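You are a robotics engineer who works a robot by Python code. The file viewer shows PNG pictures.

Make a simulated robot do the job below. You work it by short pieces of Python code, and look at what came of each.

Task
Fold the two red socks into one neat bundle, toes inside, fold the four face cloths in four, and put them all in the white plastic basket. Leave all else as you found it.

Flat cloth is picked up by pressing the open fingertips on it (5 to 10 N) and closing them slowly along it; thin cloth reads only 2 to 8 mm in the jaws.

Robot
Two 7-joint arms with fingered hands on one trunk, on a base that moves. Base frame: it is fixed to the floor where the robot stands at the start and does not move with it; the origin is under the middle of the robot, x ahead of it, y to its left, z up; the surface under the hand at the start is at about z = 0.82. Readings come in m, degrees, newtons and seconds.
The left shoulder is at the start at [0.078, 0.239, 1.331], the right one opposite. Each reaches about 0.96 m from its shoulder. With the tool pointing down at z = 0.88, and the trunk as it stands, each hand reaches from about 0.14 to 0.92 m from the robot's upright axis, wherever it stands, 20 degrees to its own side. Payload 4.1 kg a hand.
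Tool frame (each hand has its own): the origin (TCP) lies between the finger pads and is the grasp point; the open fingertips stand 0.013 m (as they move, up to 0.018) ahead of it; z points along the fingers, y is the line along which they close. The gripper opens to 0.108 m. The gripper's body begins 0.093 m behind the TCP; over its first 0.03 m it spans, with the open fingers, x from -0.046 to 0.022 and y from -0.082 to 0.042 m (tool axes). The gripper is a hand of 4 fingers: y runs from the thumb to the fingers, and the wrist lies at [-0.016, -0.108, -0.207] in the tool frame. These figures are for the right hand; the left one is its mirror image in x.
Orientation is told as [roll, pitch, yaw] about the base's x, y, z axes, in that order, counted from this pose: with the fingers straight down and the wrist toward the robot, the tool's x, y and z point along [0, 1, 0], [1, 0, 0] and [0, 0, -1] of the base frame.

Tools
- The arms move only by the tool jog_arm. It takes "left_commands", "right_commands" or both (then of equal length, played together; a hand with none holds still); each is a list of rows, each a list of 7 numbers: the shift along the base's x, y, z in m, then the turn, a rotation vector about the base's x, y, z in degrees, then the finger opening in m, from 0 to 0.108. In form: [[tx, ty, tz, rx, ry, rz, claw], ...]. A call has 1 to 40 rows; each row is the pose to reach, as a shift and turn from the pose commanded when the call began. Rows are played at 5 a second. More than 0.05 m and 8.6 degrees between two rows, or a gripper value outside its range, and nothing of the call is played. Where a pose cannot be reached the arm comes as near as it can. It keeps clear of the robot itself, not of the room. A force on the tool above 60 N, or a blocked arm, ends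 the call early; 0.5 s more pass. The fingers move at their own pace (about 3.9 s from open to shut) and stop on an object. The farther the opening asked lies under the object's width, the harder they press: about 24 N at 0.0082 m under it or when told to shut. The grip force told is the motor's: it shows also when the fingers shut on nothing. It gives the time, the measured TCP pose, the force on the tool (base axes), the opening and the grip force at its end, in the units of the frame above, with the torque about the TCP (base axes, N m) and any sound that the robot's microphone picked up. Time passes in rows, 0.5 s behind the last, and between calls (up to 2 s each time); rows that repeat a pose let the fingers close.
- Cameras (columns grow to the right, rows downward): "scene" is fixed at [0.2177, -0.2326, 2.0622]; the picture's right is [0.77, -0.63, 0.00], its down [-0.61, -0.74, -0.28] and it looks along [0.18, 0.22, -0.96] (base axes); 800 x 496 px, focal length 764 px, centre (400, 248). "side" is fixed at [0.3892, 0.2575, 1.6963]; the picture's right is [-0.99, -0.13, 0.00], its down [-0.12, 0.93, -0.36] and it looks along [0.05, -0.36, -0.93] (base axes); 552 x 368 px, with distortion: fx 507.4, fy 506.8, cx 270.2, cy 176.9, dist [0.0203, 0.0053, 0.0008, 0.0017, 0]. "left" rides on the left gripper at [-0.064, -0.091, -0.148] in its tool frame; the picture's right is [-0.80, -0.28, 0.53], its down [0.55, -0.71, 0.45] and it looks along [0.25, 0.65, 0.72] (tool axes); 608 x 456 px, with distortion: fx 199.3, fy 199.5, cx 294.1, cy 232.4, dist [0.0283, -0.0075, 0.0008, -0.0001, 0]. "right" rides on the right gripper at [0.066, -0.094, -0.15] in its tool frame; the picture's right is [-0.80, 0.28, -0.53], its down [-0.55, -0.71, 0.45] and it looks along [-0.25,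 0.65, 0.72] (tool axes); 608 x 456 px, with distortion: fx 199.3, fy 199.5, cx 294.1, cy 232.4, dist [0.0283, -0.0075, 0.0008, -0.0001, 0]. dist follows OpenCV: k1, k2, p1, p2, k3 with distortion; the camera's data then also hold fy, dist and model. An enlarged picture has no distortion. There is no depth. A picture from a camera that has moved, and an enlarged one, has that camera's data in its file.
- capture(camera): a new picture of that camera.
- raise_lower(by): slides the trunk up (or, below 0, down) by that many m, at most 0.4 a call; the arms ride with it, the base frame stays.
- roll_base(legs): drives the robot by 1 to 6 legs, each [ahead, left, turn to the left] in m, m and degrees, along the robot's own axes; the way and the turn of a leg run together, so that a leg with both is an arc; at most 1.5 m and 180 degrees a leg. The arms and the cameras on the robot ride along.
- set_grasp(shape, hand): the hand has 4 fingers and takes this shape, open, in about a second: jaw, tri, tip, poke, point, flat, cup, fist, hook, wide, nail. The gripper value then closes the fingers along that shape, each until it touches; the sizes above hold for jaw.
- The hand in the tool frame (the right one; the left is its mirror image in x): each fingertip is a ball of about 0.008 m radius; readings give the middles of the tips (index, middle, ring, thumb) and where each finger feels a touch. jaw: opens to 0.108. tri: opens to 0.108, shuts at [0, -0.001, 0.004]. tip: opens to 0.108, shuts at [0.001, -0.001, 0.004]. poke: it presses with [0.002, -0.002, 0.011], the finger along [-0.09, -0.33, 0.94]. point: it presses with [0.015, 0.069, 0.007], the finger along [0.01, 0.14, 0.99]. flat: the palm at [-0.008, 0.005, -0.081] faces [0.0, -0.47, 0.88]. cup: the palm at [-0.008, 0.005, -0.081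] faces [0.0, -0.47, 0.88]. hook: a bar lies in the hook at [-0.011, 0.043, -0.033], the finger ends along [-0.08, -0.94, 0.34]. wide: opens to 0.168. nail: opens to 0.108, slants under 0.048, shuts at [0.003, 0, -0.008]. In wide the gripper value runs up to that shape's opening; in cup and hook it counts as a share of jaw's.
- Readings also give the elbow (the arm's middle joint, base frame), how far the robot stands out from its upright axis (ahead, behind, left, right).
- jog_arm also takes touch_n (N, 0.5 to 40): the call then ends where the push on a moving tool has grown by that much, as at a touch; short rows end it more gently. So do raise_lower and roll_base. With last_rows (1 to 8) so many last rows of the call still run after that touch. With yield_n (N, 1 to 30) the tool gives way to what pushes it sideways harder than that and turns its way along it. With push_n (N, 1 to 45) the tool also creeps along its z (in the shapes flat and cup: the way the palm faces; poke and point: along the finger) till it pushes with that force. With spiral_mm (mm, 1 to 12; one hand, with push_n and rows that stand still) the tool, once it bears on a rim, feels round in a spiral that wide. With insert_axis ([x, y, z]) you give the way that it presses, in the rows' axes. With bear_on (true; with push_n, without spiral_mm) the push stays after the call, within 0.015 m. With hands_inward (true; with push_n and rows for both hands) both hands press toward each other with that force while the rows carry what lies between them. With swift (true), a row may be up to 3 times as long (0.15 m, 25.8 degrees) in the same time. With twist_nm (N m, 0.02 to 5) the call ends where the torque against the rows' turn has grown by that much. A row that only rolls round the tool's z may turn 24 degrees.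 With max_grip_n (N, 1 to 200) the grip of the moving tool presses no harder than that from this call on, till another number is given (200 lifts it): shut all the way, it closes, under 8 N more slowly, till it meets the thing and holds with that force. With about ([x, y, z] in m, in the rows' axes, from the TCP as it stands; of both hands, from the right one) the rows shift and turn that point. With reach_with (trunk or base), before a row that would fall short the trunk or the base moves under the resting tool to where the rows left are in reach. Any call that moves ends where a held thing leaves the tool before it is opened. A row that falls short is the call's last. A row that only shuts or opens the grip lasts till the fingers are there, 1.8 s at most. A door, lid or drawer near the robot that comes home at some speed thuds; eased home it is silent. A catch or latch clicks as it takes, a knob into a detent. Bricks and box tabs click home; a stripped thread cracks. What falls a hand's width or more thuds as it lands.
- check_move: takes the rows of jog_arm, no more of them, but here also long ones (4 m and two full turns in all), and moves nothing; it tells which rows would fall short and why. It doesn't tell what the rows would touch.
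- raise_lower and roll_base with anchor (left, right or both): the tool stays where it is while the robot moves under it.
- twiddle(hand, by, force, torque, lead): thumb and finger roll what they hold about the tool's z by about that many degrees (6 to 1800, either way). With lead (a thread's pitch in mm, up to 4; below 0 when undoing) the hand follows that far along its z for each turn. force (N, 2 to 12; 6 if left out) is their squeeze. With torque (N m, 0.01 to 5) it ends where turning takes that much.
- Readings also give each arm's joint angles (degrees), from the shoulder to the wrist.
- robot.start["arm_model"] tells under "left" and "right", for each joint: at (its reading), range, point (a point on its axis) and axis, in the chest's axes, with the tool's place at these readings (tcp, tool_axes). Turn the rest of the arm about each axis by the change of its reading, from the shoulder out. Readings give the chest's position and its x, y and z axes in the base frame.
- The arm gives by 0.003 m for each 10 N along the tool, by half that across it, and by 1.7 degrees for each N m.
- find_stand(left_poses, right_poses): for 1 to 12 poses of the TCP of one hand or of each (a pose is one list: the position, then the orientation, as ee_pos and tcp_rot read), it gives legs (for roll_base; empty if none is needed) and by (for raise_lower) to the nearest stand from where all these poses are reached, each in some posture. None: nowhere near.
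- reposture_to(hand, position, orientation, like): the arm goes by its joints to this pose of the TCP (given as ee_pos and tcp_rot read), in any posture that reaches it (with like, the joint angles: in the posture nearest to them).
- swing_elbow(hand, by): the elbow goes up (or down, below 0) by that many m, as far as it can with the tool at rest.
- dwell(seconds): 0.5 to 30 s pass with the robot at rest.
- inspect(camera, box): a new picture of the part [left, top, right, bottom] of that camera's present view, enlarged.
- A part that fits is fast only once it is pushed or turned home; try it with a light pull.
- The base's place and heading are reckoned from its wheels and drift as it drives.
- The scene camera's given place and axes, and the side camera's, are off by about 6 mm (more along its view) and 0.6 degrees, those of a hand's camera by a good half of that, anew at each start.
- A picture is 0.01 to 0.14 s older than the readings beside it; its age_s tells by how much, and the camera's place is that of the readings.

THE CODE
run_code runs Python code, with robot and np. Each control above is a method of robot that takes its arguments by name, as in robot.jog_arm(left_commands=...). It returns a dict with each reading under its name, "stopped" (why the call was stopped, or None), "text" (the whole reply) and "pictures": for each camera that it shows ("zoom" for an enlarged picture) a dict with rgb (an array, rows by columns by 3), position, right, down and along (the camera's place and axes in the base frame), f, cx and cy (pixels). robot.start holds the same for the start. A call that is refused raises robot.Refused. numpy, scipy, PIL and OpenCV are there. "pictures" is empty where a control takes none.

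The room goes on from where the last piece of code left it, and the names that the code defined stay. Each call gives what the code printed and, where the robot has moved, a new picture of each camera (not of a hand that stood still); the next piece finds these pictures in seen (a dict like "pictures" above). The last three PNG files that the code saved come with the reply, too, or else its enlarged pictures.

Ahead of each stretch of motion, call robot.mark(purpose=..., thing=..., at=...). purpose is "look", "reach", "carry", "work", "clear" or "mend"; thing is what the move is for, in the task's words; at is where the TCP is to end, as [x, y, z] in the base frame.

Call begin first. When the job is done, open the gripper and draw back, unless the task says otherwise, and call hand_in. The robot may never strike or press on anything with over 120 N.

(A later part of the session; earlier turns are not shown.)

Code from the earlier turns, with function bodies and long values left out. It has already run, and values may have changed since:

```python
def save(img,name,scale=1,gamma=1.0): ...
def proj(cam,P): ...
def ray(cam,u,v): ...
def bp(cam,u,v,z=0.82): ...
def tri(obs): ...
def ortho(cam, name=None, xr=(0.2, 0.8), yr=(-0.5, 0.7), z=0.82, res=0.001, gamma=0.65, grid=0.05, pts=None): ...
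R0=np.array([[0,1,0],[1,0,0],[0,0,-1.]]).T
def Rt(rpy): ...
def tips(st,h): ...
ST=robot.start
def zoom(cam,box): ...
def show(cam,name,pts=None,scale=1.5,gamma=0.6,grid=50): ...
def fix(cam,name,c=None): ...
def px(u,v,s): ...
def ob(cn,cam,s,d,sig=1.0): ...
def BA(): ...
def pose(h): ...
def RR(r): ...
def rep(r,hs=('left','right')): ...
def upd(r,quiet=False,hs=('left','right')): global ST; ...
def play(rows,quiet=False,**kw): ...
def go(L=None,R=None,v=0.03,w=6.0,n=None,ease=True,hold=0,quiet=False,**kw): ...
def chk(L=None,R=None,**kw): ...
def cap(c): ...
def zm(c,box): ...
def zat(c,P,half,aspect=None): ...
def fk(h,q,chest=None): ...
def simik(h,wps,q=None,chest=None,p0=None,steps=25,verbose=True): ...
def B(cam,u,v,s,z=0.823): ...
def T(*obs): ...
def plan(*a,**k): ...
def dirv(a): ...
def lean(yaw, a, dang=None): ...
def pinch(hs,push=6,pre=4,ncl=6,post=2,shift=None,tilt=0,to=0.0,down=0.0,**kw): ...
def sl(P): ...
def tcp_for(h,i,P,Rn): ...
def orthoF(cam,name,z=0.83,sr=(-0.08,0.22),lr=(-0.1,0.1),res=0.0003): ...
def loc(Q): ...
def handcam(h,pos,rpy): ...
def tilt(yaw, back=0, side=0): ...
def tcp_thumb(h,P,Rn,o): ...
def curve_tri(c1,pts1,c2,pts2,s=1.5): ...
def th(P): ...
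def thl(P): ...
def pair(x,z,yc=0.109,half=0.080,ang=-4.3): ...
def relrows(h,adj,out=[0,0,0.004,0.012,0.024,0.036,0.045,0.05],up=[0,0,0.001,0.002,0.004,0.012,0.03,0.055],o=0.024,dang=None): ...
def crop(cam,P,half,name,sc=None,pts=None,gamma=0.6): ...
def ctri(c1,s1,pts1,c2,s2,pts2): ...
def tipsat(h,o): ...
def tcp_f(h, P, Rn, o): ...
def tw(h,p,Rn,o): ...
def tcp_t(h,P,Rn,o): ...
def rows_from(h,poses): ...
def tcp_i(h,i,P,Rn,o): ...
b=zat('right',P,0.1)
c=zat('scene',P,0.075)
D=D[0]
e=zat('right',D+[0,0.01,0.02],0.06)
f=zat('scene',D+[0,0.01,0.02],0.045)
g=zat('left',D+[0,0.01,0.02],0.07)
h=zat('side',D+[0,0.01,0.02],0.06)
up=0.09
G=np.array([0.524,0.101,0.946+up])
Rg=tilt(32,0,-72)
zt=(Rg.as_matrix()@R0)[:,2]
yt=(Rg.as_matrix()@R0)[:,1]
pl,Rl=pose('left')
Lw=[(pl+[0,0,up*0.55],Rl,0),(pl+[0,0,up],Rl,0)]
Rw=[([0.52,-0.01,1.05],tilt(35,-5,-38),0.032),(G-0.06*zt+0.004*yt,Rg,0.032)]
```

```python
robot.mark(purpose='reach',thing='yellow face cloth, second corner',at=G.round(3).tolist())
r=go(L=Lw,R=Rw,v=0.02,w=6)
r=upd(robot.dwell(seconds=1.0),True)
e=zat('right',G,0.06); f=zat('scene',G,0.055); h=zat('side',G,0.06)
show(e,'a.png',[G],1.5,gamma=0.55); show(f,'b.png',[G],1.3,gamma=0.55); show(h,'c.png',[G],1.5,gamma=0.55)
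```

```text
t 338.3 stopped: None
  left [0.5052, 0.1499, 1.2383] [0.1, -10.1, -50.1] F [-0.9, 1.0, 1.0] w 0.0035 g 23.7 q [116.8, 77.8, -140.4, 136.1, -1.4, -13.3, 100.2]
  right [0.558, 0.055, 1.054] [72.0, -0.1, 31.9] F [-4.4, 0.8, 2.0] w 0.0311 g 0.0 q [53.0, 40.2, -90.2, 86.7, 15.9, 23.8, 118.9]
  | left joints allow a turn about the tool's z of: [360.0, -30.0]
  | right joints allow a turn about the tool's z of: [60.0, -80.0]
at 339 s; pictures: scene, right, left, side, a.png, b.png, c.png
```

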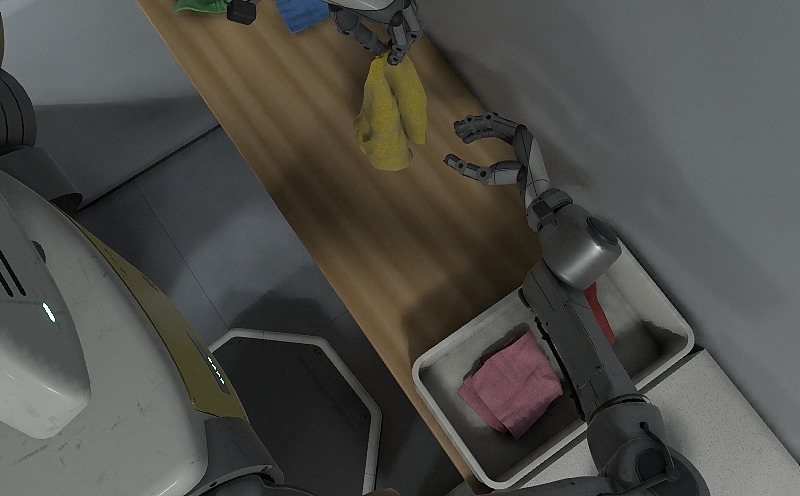

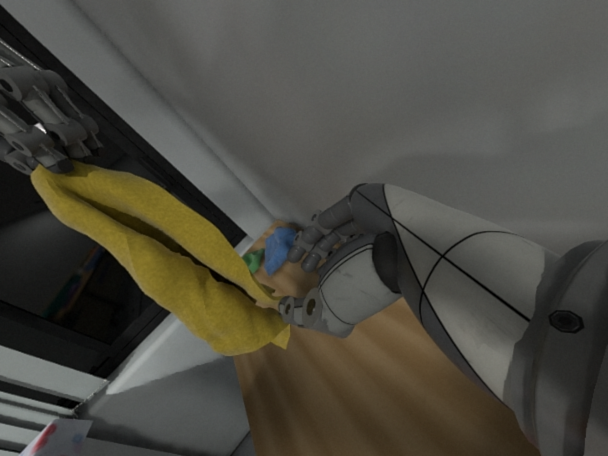

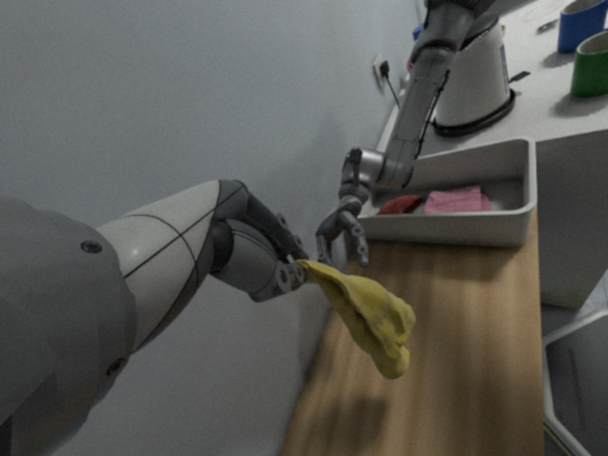

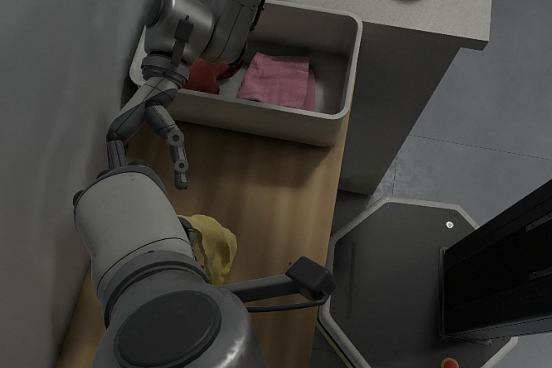

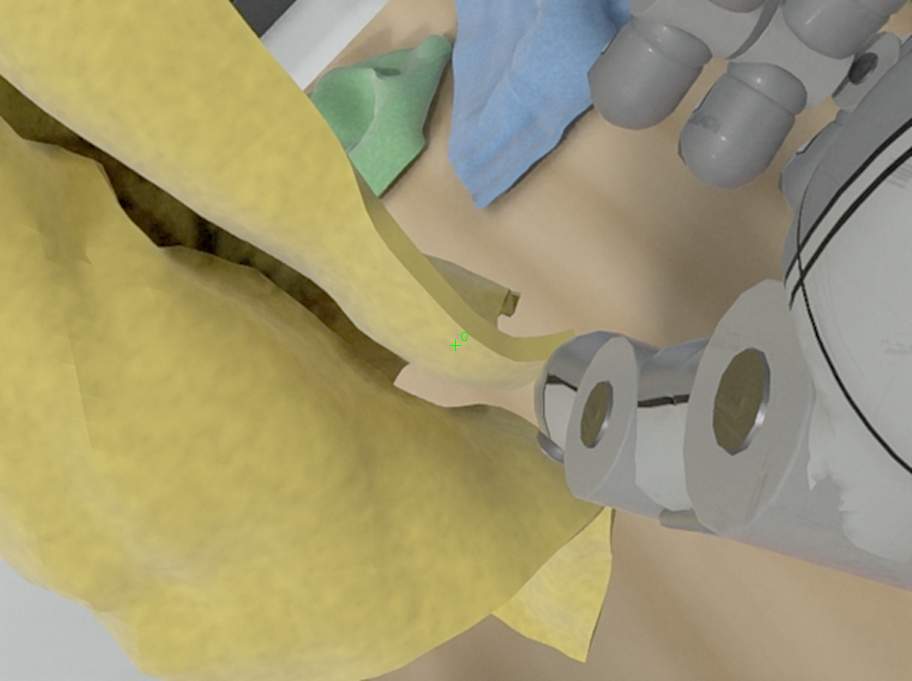

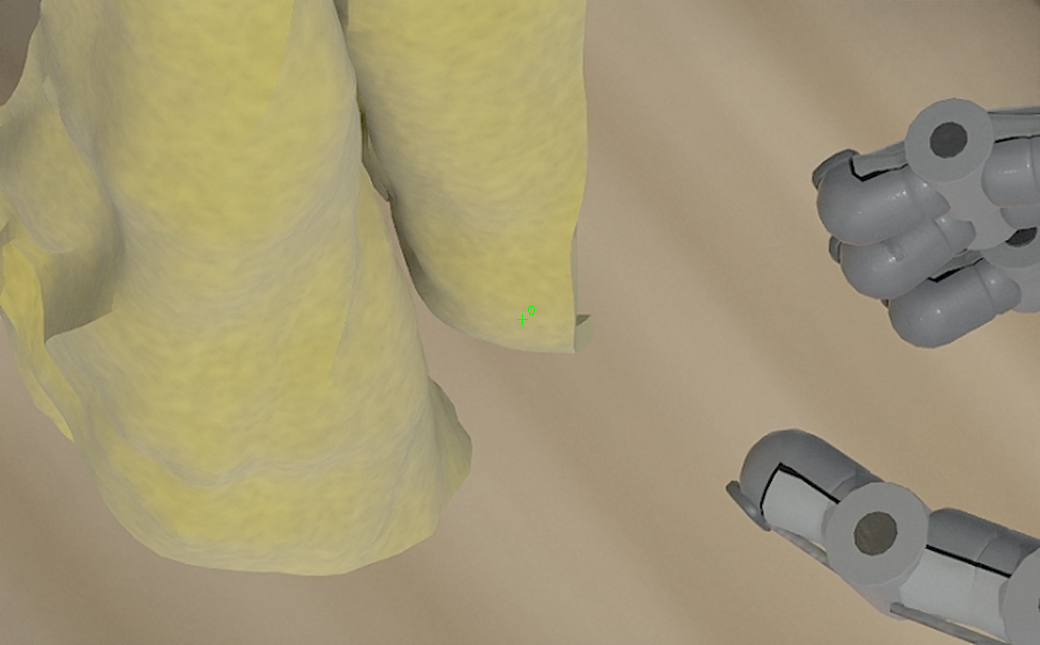

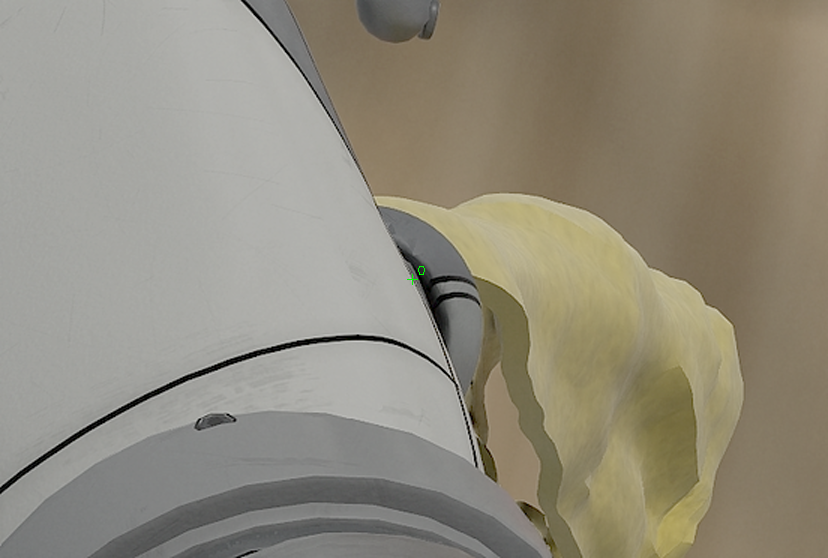

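```python
print('tip',T((e,574,331,1.5),(f,590,316,1.3)))
E1=ctri(e,1.5,[(545,345),(510,350),(470,322),(420,268),(370,205)],f,1.3,[(590,318),(577,351),(574,320),(573,250),(580,200),(586,120),(584,0)])
E2=ctri(f,1.3,[(540,351),(500,346),(450,325),(420,290)],e,1.5,[(560,380),(515,388),(470,384),(420,368),(380,340),(340,305)])
Mg=Rg.as_matrix()@R0
for nm,Q in (('tip',T((e,574,331,1.5),(f,590,316,1.3))[0][None]),('side',E1),('bottom',E2)): print(nm,((Q-G)@Mg).round(3))
s=zat('scene',np.array([0.43,-0.25,0.84]),0.1); ortho(s,'a.png',xr=(0.32,0.56),yr=(-0.36,-0.15),z=0.835,res=0.0003,grid=0.02)
```

```text
tip (array([0.5387, 0.0996, 1.019 ]), np.float64(0.3))
(545, 345) [0.534 0.096 1.025] 0.0
(510, 350) [0.53  0.092 1.032] 0.1
(470, 322) [0.529 0.091 1.043] 0.0
(420, 268) [0.531 0.096 1.054] 0.1
(370, 205) [0.533 0.099 1.067] 0.2
(540, 351) [0.529 0.102 1.014] 0.0
(500, 346) [0.524 0.106 1.017] 0.0
(450, 325) [0.519 0.114 1.019] 0.1
(420, 290) [0.527 0.132 0.99 ] 0.0
tip [[-0.019  0.012 -0.003]]
side [[-0.014  0.006 -0.006]
 [-0.007  0.    -0.009]
 [ 0.004 -0.001 -0.013]
 [ 0.015  0.003 -0.013]
 [ 0.028  0.007 -0.016]]
bottom [[-0.022  0.005  0.005]
 [-0.016  0.002  0.01 ]
 [-0.012  0.002  0.018]
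 [-0.037  0.019  0.037]]
at 339 s; pictures: a.png
```

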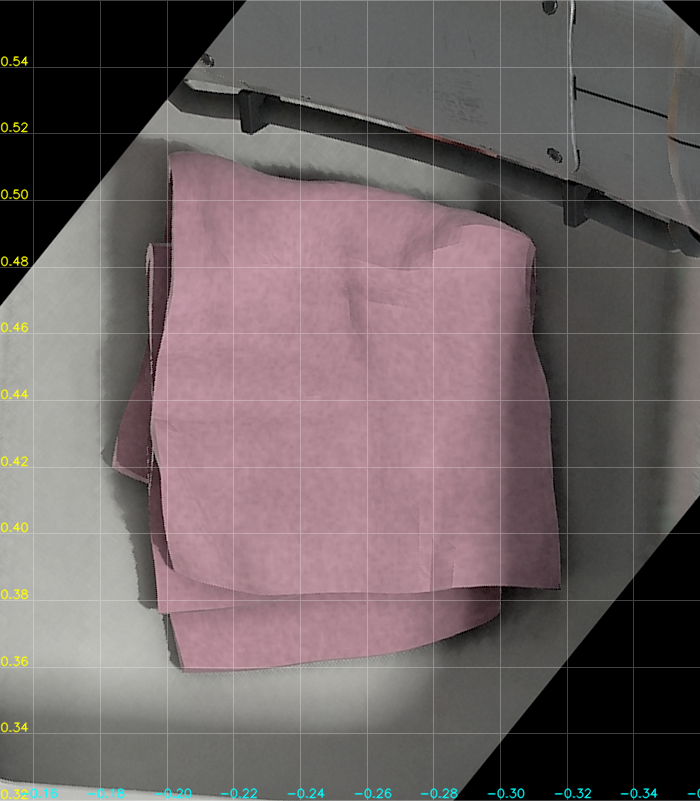

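```python
G2=G+Mg@np.array([0.004,0.003,0.003])
r=go(R=[(G2,Rg,0.032)],v=0.014,quiet=True)
e=zat('right',G,0.05); show(e,'a.png',[],1.4,gamma=0.55)
rows=np.zeros((10,7)); s=np.r_[np.linspace(0,1,7)[1:],1,1,1,1]; rows[:,6]=0.032*(1-s); rows[:,:3]=np.outer(s,-0.002*Mg[:,1])
r=play({'right':rows})
e=zat('right',G,0.05); f=zat('scene',G,0.055)
show(e,'b.png',[],1.4,gamma=0.55); show(f,'c.png',[],1.2,gamma=0.55); print(ST['left_width'],ST['left_finger_force'])
```

```text
t 346.2 stopped: None
  right [0.5228, 0.1052, 1.0396] [72.0, 0.0, 31.9] F [-4.3, -0.1, -0.8] w 0.0063 g 24.4 q [49.2, 35.3, -87.7, 89.7, 15.1, 16.0, 116.0]
  | left_mean force: [-0.76, 0.87, 0.96]
  | right_mean force: [-4.33, 0.01, -0.89]
  | right joints allow a turn about the tool's z of: [70.0, -80.0]
0.0035 24.4
at 348 s; pictures: scene, right, side, a.png, b.png, c.png
```

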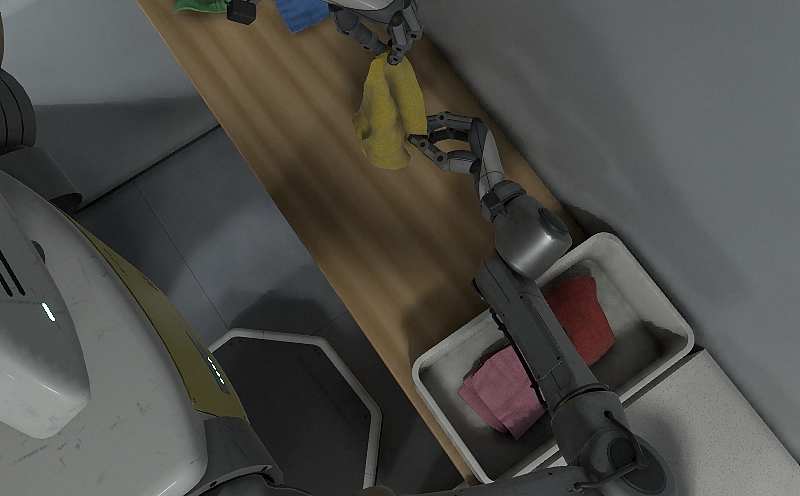

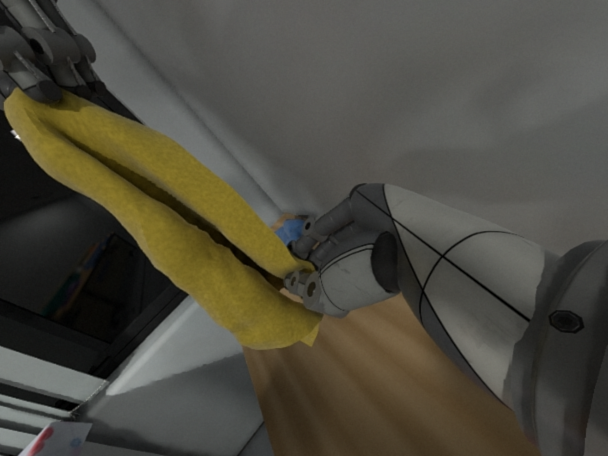

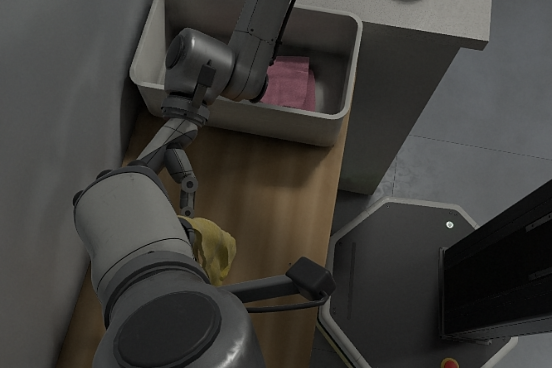

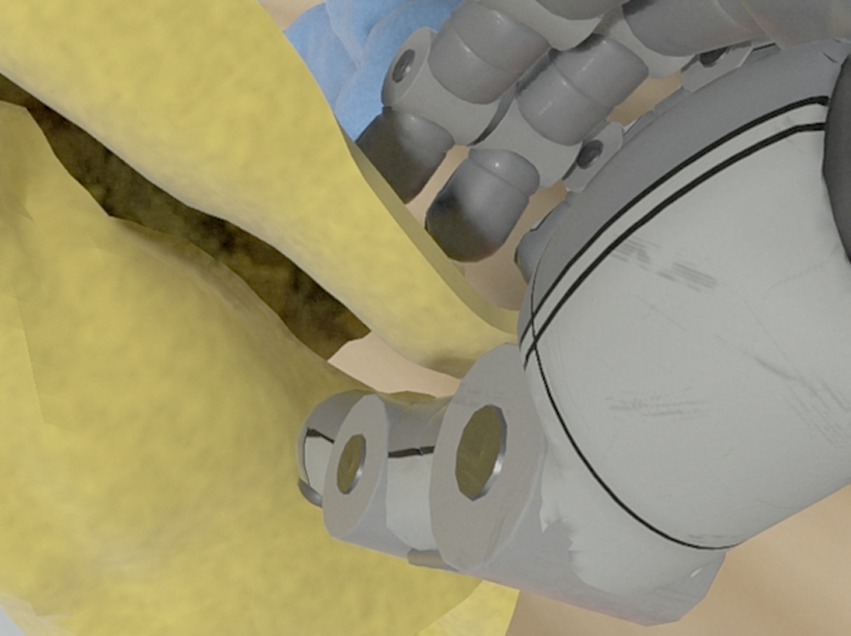

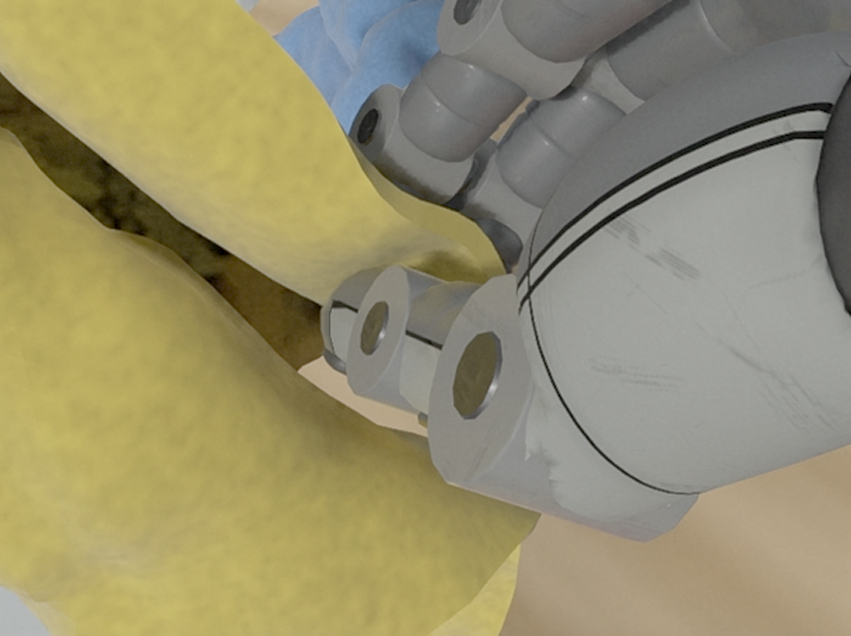

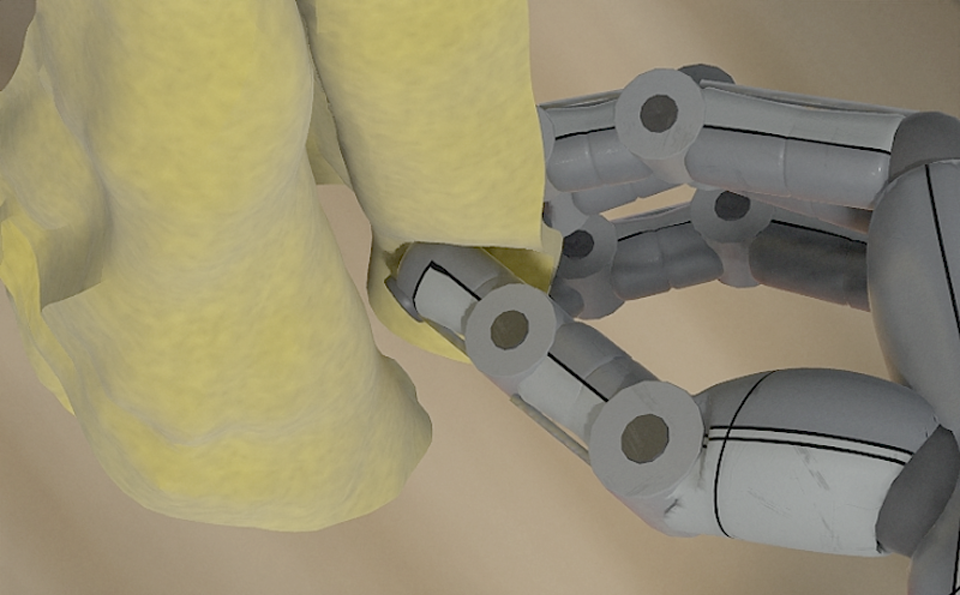

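```python
RL=tilt(-98,-6,-10); RRt=tilt(16,0,-6)
Lw=[([0.535,0.19,1.195],tilt(-70,-8,-4),0),([0.587,0.214,1.11],RL,0)]
Rw=[([0.542,0.056,1.072],tilt(26,0,-42),0),([0.573,0.022,1.11],RRt,0)]
rows=plan(Lw,Rw,0.016,5.0,None,True,0)
t=robot.check_move(left_commands=rows['left'].round(5).tolist(),right_commands=rows['right'].round(5).tolist())['text']; print(len(rows['left']),t[:200])
q=simik('right',[(w[0],w[1]) for w in Rw]); q=simik('left',[(w[0],w[1]) for w in Lw])
dd_=np.linalg.norm((pose('left')[0]+rows['left'][:,:3])-(pose('right')[0]+rows['right'][:,:3]),axis=1); print(dd_.round(3))
if 'every row is in reach' in t and dd_.max()<0.206:
    robot.mark(purpose='work',thing='yellow face cloth: spread by two corners',at=[0.58,0.118,1.11])
    r=play(rows)
    P=np.array([0.58,0.118,0.98])
    a=zat('left',P,0.2); b=zat('right',P,0.2); c=zat('scene',P,0.16)
    for k,n in ((a,'a'),(b,'b'),(c,'c')): show(k,n+'.png',[],1.5)
```

```text
16 every row is in reach
left fingertips at the last pose, as now bent (base frame): [[0.577, 0.204, 1.106], [0.596, 0.203, 1.11], [0.613, 0.207, 1.115], [0.586, 0.218, 1.108]]
right fingertips at the la
right [0.542 0.056 1.072] err 0.000 q [ 67.  46. -98. 109.  11. -16. 120.] elbow [ 0.41  -0.427  1.336] wrist [ 0.511 -0.127  1.215]
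right [0.573 0.022 1.11 ] err 0.000 q [  95.   39. -115.  120.   31.  -52.  118.] elbow [ 0.458 -0.334  1.492] wrist [ 0.479 -0.044  1.314]
left [0.535 0.19  1.195] err 0.000 q [ 105.   78. -133.  120.   -8.   10.   86.] elbow [0.3   0.53  1.566] wrist [0.49  0.319 1.385]
left [0.587 0.214 1.11 ] err 0.000 q [  87.   68. -121.   96.  -10.   34.   60.] elbow [0.356 0.508 1.489] wrist [0.585 0.345 1.304]
[0.202 0.198 0.193 0.19  0.187 0.184 0.183 0.181 0.18  0.18  0.181 0.183 0.185 0.188 0.191 0.193]
t 351.4 stopped: None
  left [0.5866, 0.2136, 1.1098] [10.0, -6.1, -97.9] F [-0.2, 0.5, 1.6] w 0.0035 g 24.1 q [88.2, 68.2, -122.4, 97.5, -9.0, 32.9, 59.0]
  right [0.5728, 0.022, 1.1098] [5.8, 0.2, 16.0] F [-1.8, -1.3, -0.6] w 0.0024 g 23.6 q [96.1, 38.9, -115.8, 121.1, 30.3, -52.6, 119.0]
  | left joints allow a turn about the tool's z of: [260.0, -180.0]
  | right joints allow a turn about the tool's z of: [90.0, -360.0]
at 353 s; pictures: scene, right, left, side, a.png, b.png, c.png
```

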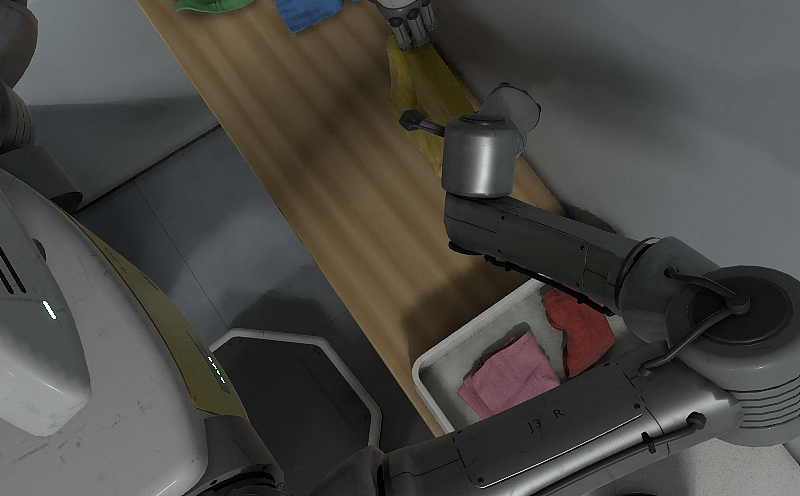

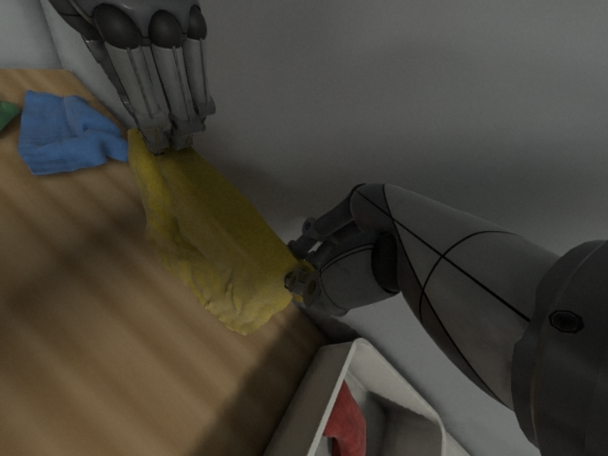

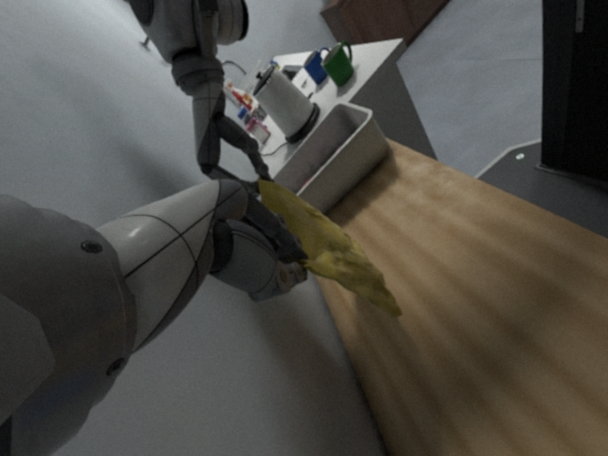

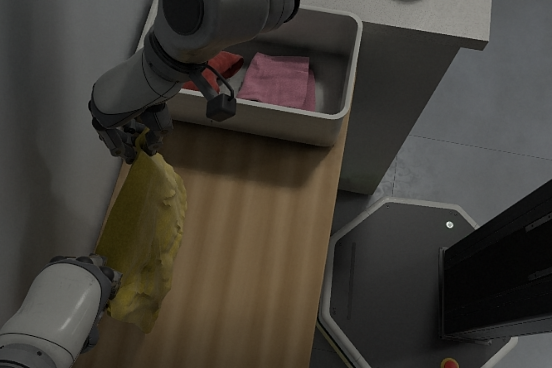

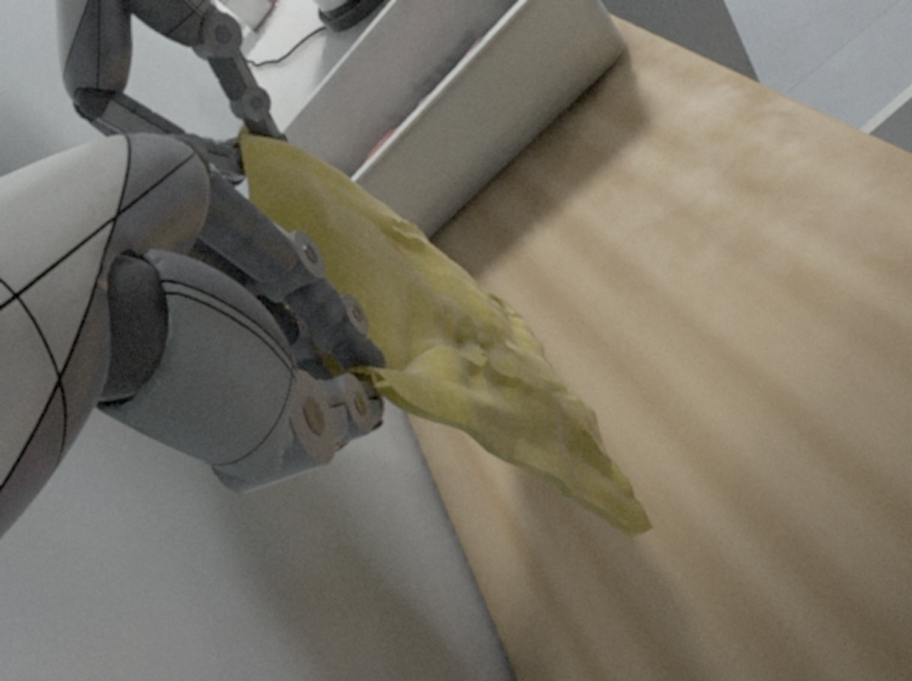

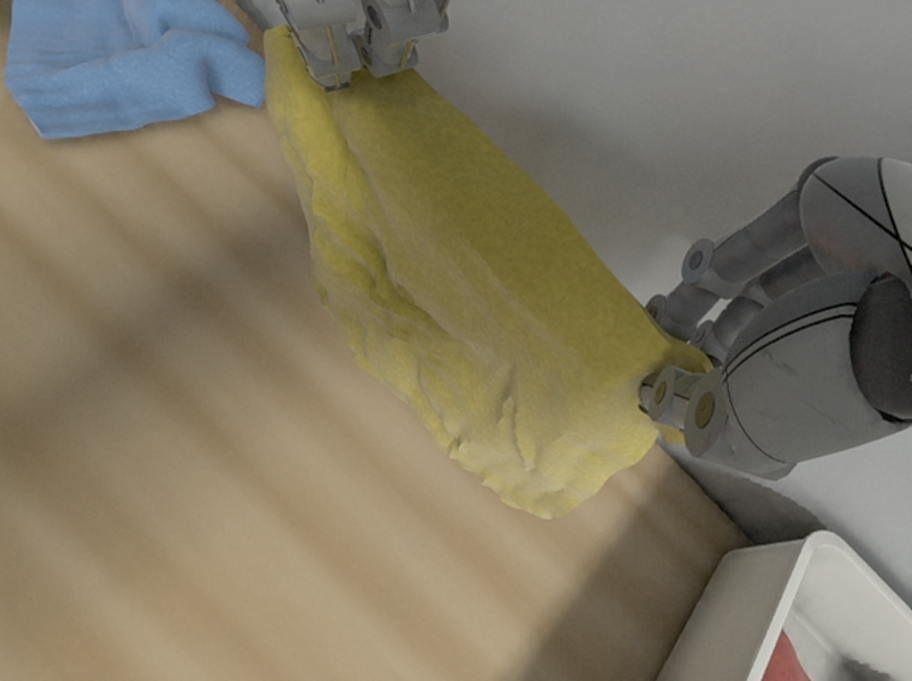

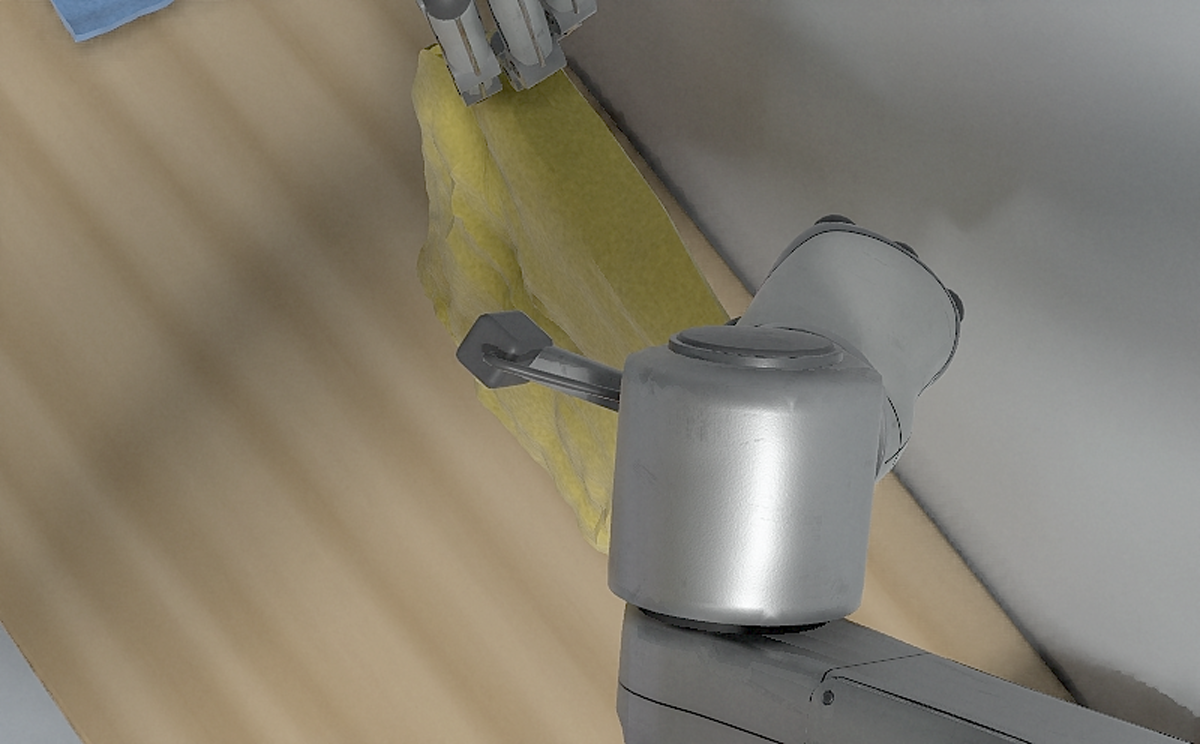

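```python
P=np.array([0.57,0.118,0.93])
d=zat('side',P,0.14); b=zat('right',P,0.15); a=zat('left',P,0.15)
show(d,'a.png',[],1.7,gamma=0.5); show(b,'b.png',[],1.5,gamma=0.5); show(a,'c.png',[],1.5,gamma=0.5)
```

```text
at 353 s; pictures: a.png, b.png, c.png
```

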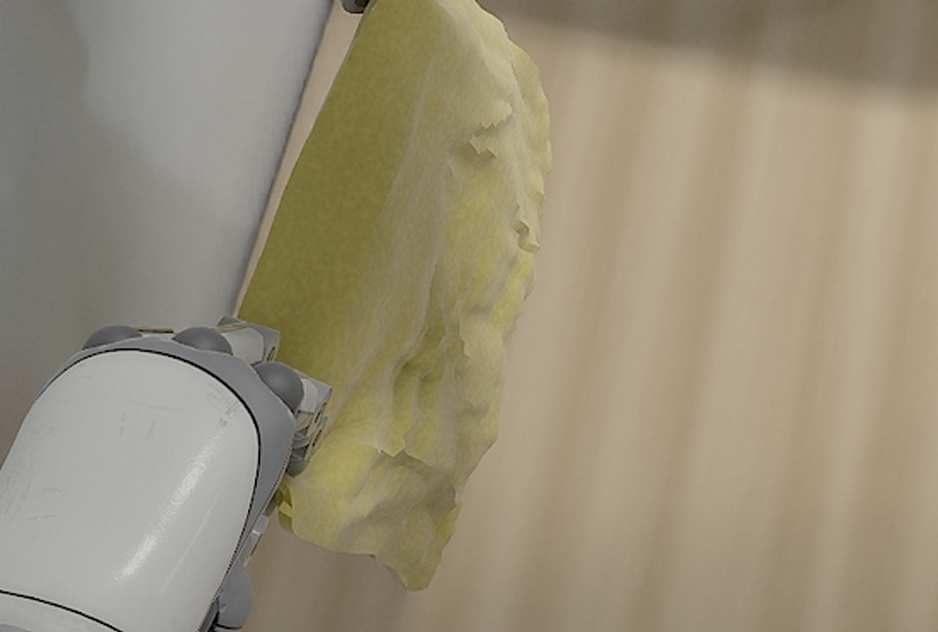

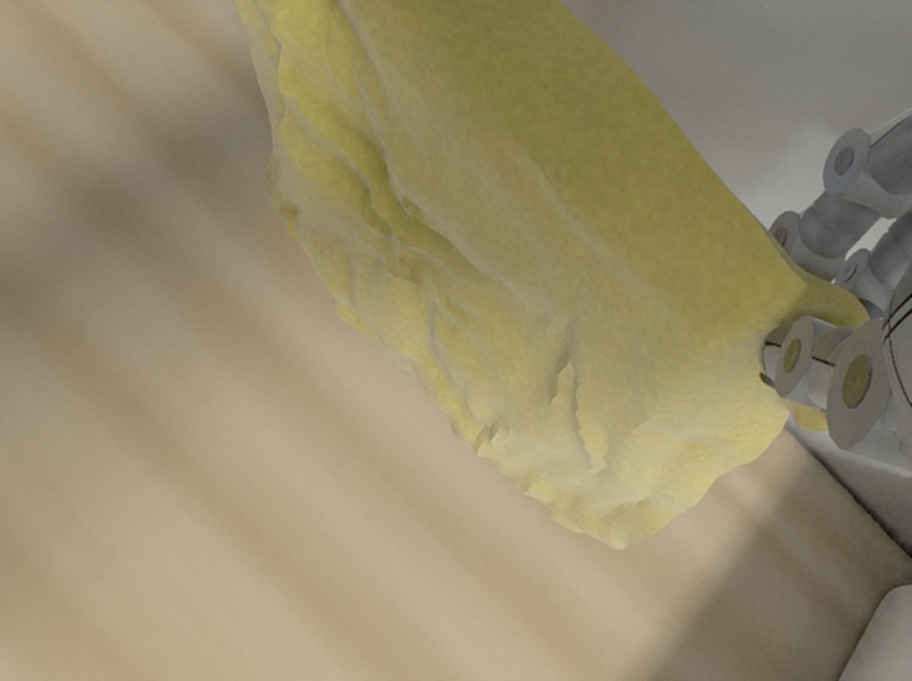

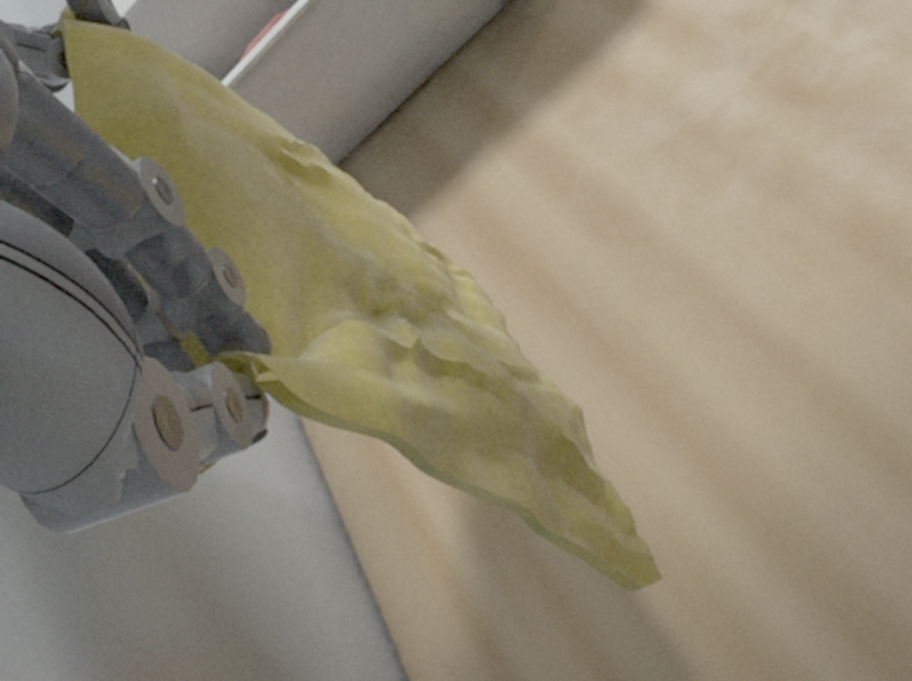

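```python
print(T((d,425,588,1.7),(a,648,585,1.5)),T((d,540,80,1.7),(b,622,547,1.5)))
wp=[(0.588,1.072,0.117,0.098),(0.558,1.032,0.119,0.099),(0.498,0.986,0.123,0.099),(0.44,0.94,0.127,0.099)]
Lw=[(pair(*w)[0],RL,0) for w in wp]; Rw=[(pair(*w)[1],RRt,0) for w in wp]
rows=plan(Lw,Rw,0.016,6.0,None,True,0); print(len(rows['left']))
t=robot.check_move(left_commands=rows['left'].round(5).tolist(),right_commands=rows['right'].round(5).tolist())['text']; print(t[:100])
q=simik('right',[(w[0],w[1]) for w in Rw[-1:]])
if 'every row is in reach' in t:
    robot.mark(purpose='work',thing='yellow face cloth: first fold, lay the lower half',at=[0.44,0.127,0.94])
    r=play(rows)
    P=np.array([0.52,0.125,0.85])
    a=zat('left',P,0.16); b=zat('right',P,0.16); c=zat('side',P,0.16); s=zat('scene',P,0.16)
    show(b,'a.png',[],1.5); ortho(s,'b.png',xr=(0.40,0.68),yr=(-0.06,0.30),z=0.824,res=0.0004,grid=0.02); ortho(c,'c.png',xr=(0.40,0.68),yr=(-0.06,0.30),z=0.824,res=0.0004,grid=0.02)
```

```text
(array([0.57  , 0.233 , 0.9189]), np.float64(4.6)) (array([0.5571, 0.0047, 0.9344]), np.float64(1.5))
17
every row is in reach
left fingertips at the last pose, as now bent (base frame): [[0.439, 0.216, 0.
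right [0.433 0.028 0.94 ] err 0.000 q [  73.   26. -124.  120.    5.  -70.  132.] elbow [ 0.453 -0.305  1.317] wrist [ 0.339 -0.038  1.144]
t 357.0 stopped: None
  left [0.4474, 0.2255, 0.9396] [10.2, -5.8, -98.3] F [0.8, -1.8, 1.1] w 0.0032 g 23.7 q [59.0, 69.5, -113.7, 106.8, -12.4, 14.5, 41.3]
  right [0.4318, 0.0288, 0.9394] [6.0, -0.1, 16.1] F [-0.1, 2.0, -0.2] w 0.0014 g 24.1 q [72.0, 26.8, -123.0, 120.4, 4.8, -71.4, 130.9]
  | left joints allow a turn about the tool's z of: [240.0, -190.0]
  | right joints allow a turn about the tool's z of: [70.0, -360.0]
at 357 s; pictures: scene, right, left, side, a.png, b.png, c.png
```

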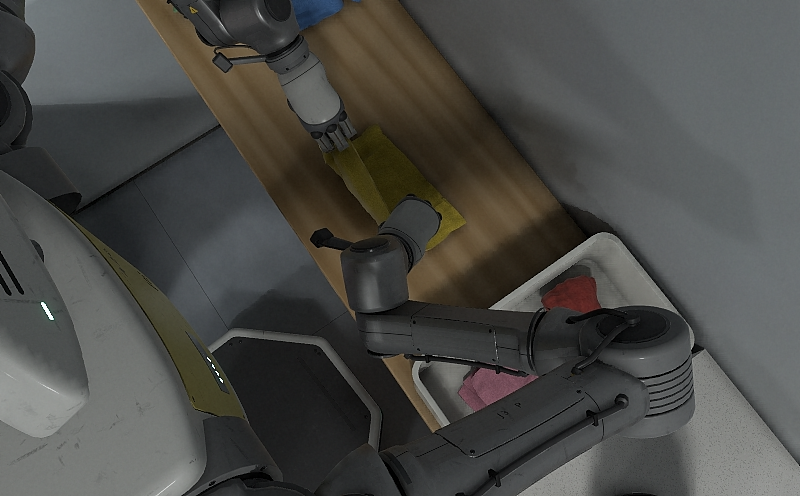

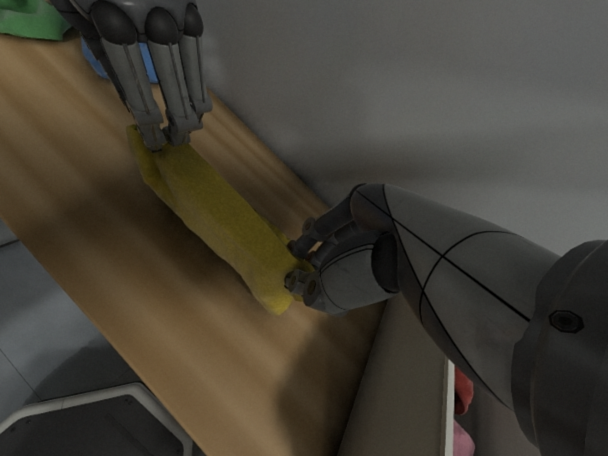

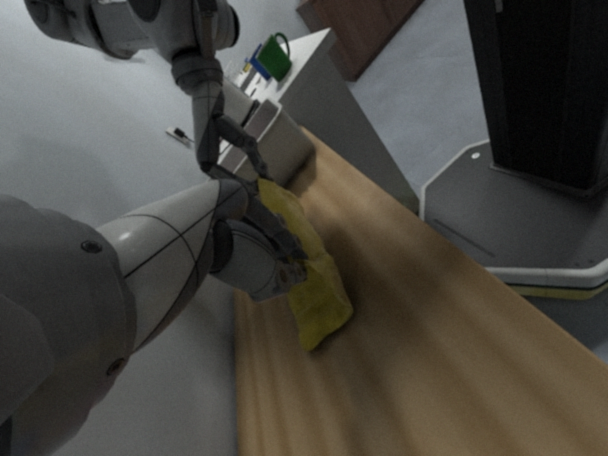

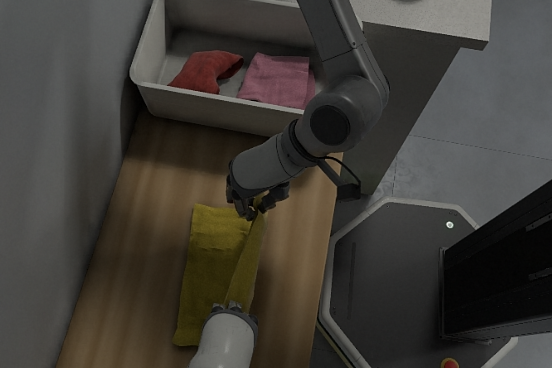

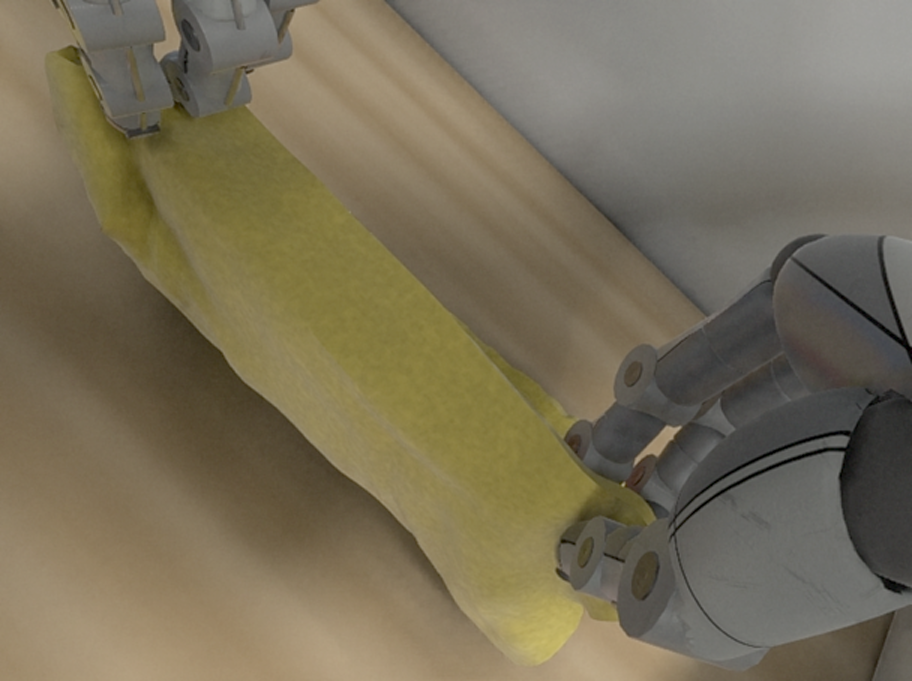

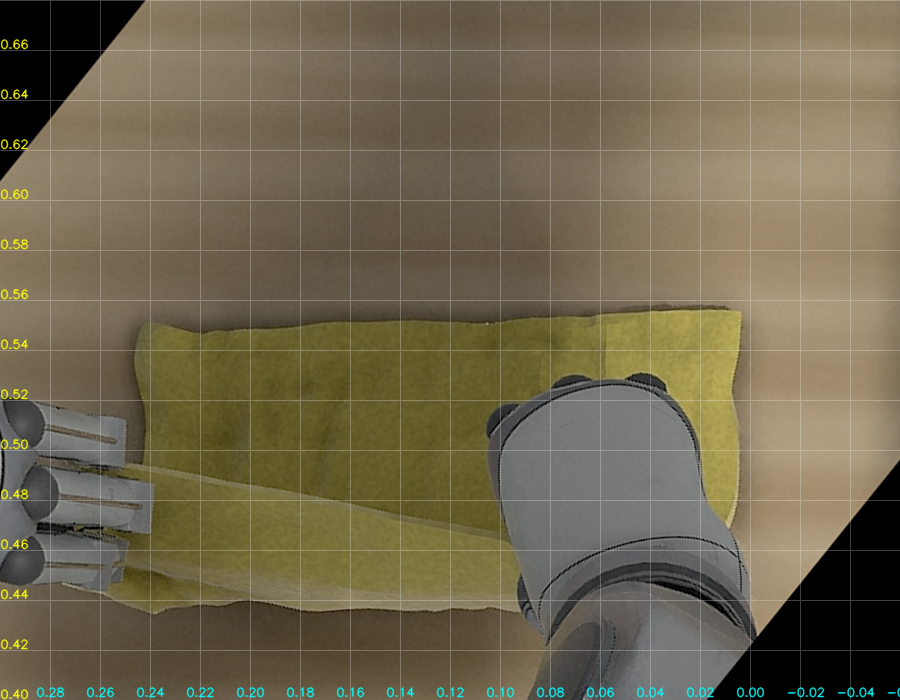

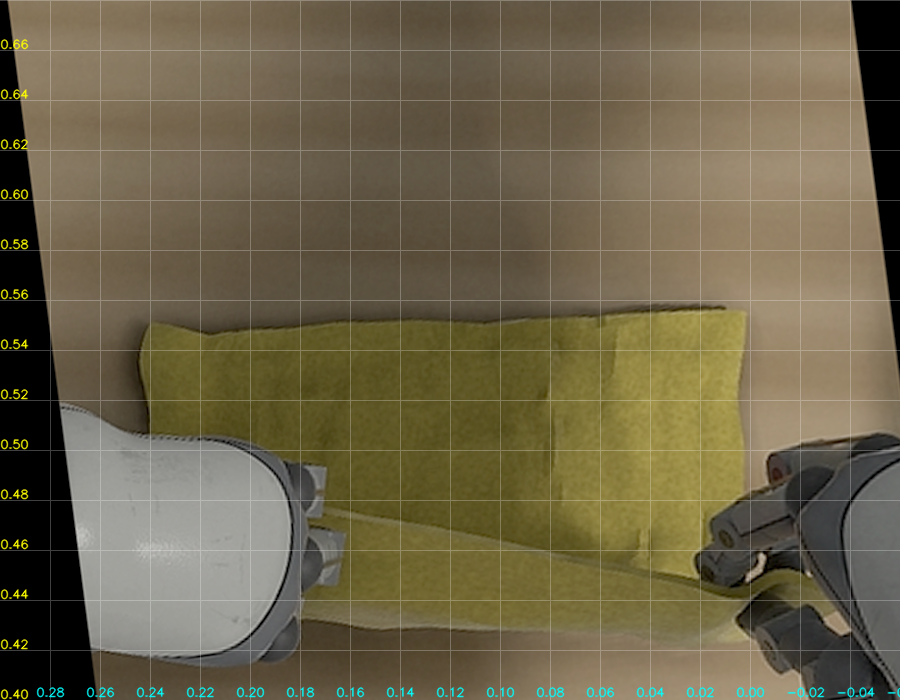

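```python
wp=[(0.446,0.925,0.126,0.0985,-3),(0.471,0.904,0.125,0.0985,0),(0.504,0.875,0.124,0.0985,3),(0.531,0.846,0.1235,0.0985,4.6)]
Lw=[(pair(*w)[0],tilt(-98+k*6,-6,-10+k*8),0) for w,k in zip(wp,(0.1,0.4,0.75,1))]; Rw=[(pair(*w)[1],tilt(16-k*4,k*10,-6),0) for w,k in zip(wp,(0.1,0.4,0.75,1))]
rows=plan(Lw,Rw,0.014,6.0,None,True,0); print(len(rows['left']))
t=robot.check_move(left_commands=rows['left'].round(5).tolist(),right_commands=rows['right'].round(5).tolist())['text']; print(t[:100])
if 'every row is in reach' in t:
    robot.mark(purpose='work',thing='yellow face cloth: first fold, edge onto edge',at=[0.531,0.1235,0.846])
    r=play(rows)
    P=np.array([0.50,0.125,0.83])
    a=zat('left',P,0.14); b=zat('right',P,0.14); c=zat('side',P,0.16); s=zat('scene',P,0.16)
    show(b,'a.png',[],1.5); show(a,'b.png',[],1.5); ortho(c,'c.png',xr=(0.38,0.62),yr=(-0.06,0.30),z=0.828,res=0.0004,grid=0.02)
```

```text
12
every row is in reach
left fingertips at the last pose, as now bent (base frame): [[0.515, 0.211, 0.
t 360.8 stopped: None
  left [0.5232, 0.2222, 0.8461] [1.8, -5.9, -91.7] F [0.2, -0.1, 1.8] w 0.0032 g 23.5 q [56.5, 52.7, -114.4, 78.5, -2.1, 27.4, 44.7]
  right [0.5391, 0.0249, 0.8462] [6.2, 10.0, 11.9] F [-0.7, 1.1, -1.2] w 0.0014 g 24.1 q [70.6, 22.1, -121.8, 91.9, 21.4, -44.6, 122.6]
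  | left joints allow a turn about the tool's z of: [250.0, -170.0]
  | right joints allow a turn about the tool's z of: [120.0, -120.0]
at 361 s; pictures: scene, right, left, side, a.png, b.png, c.png
```

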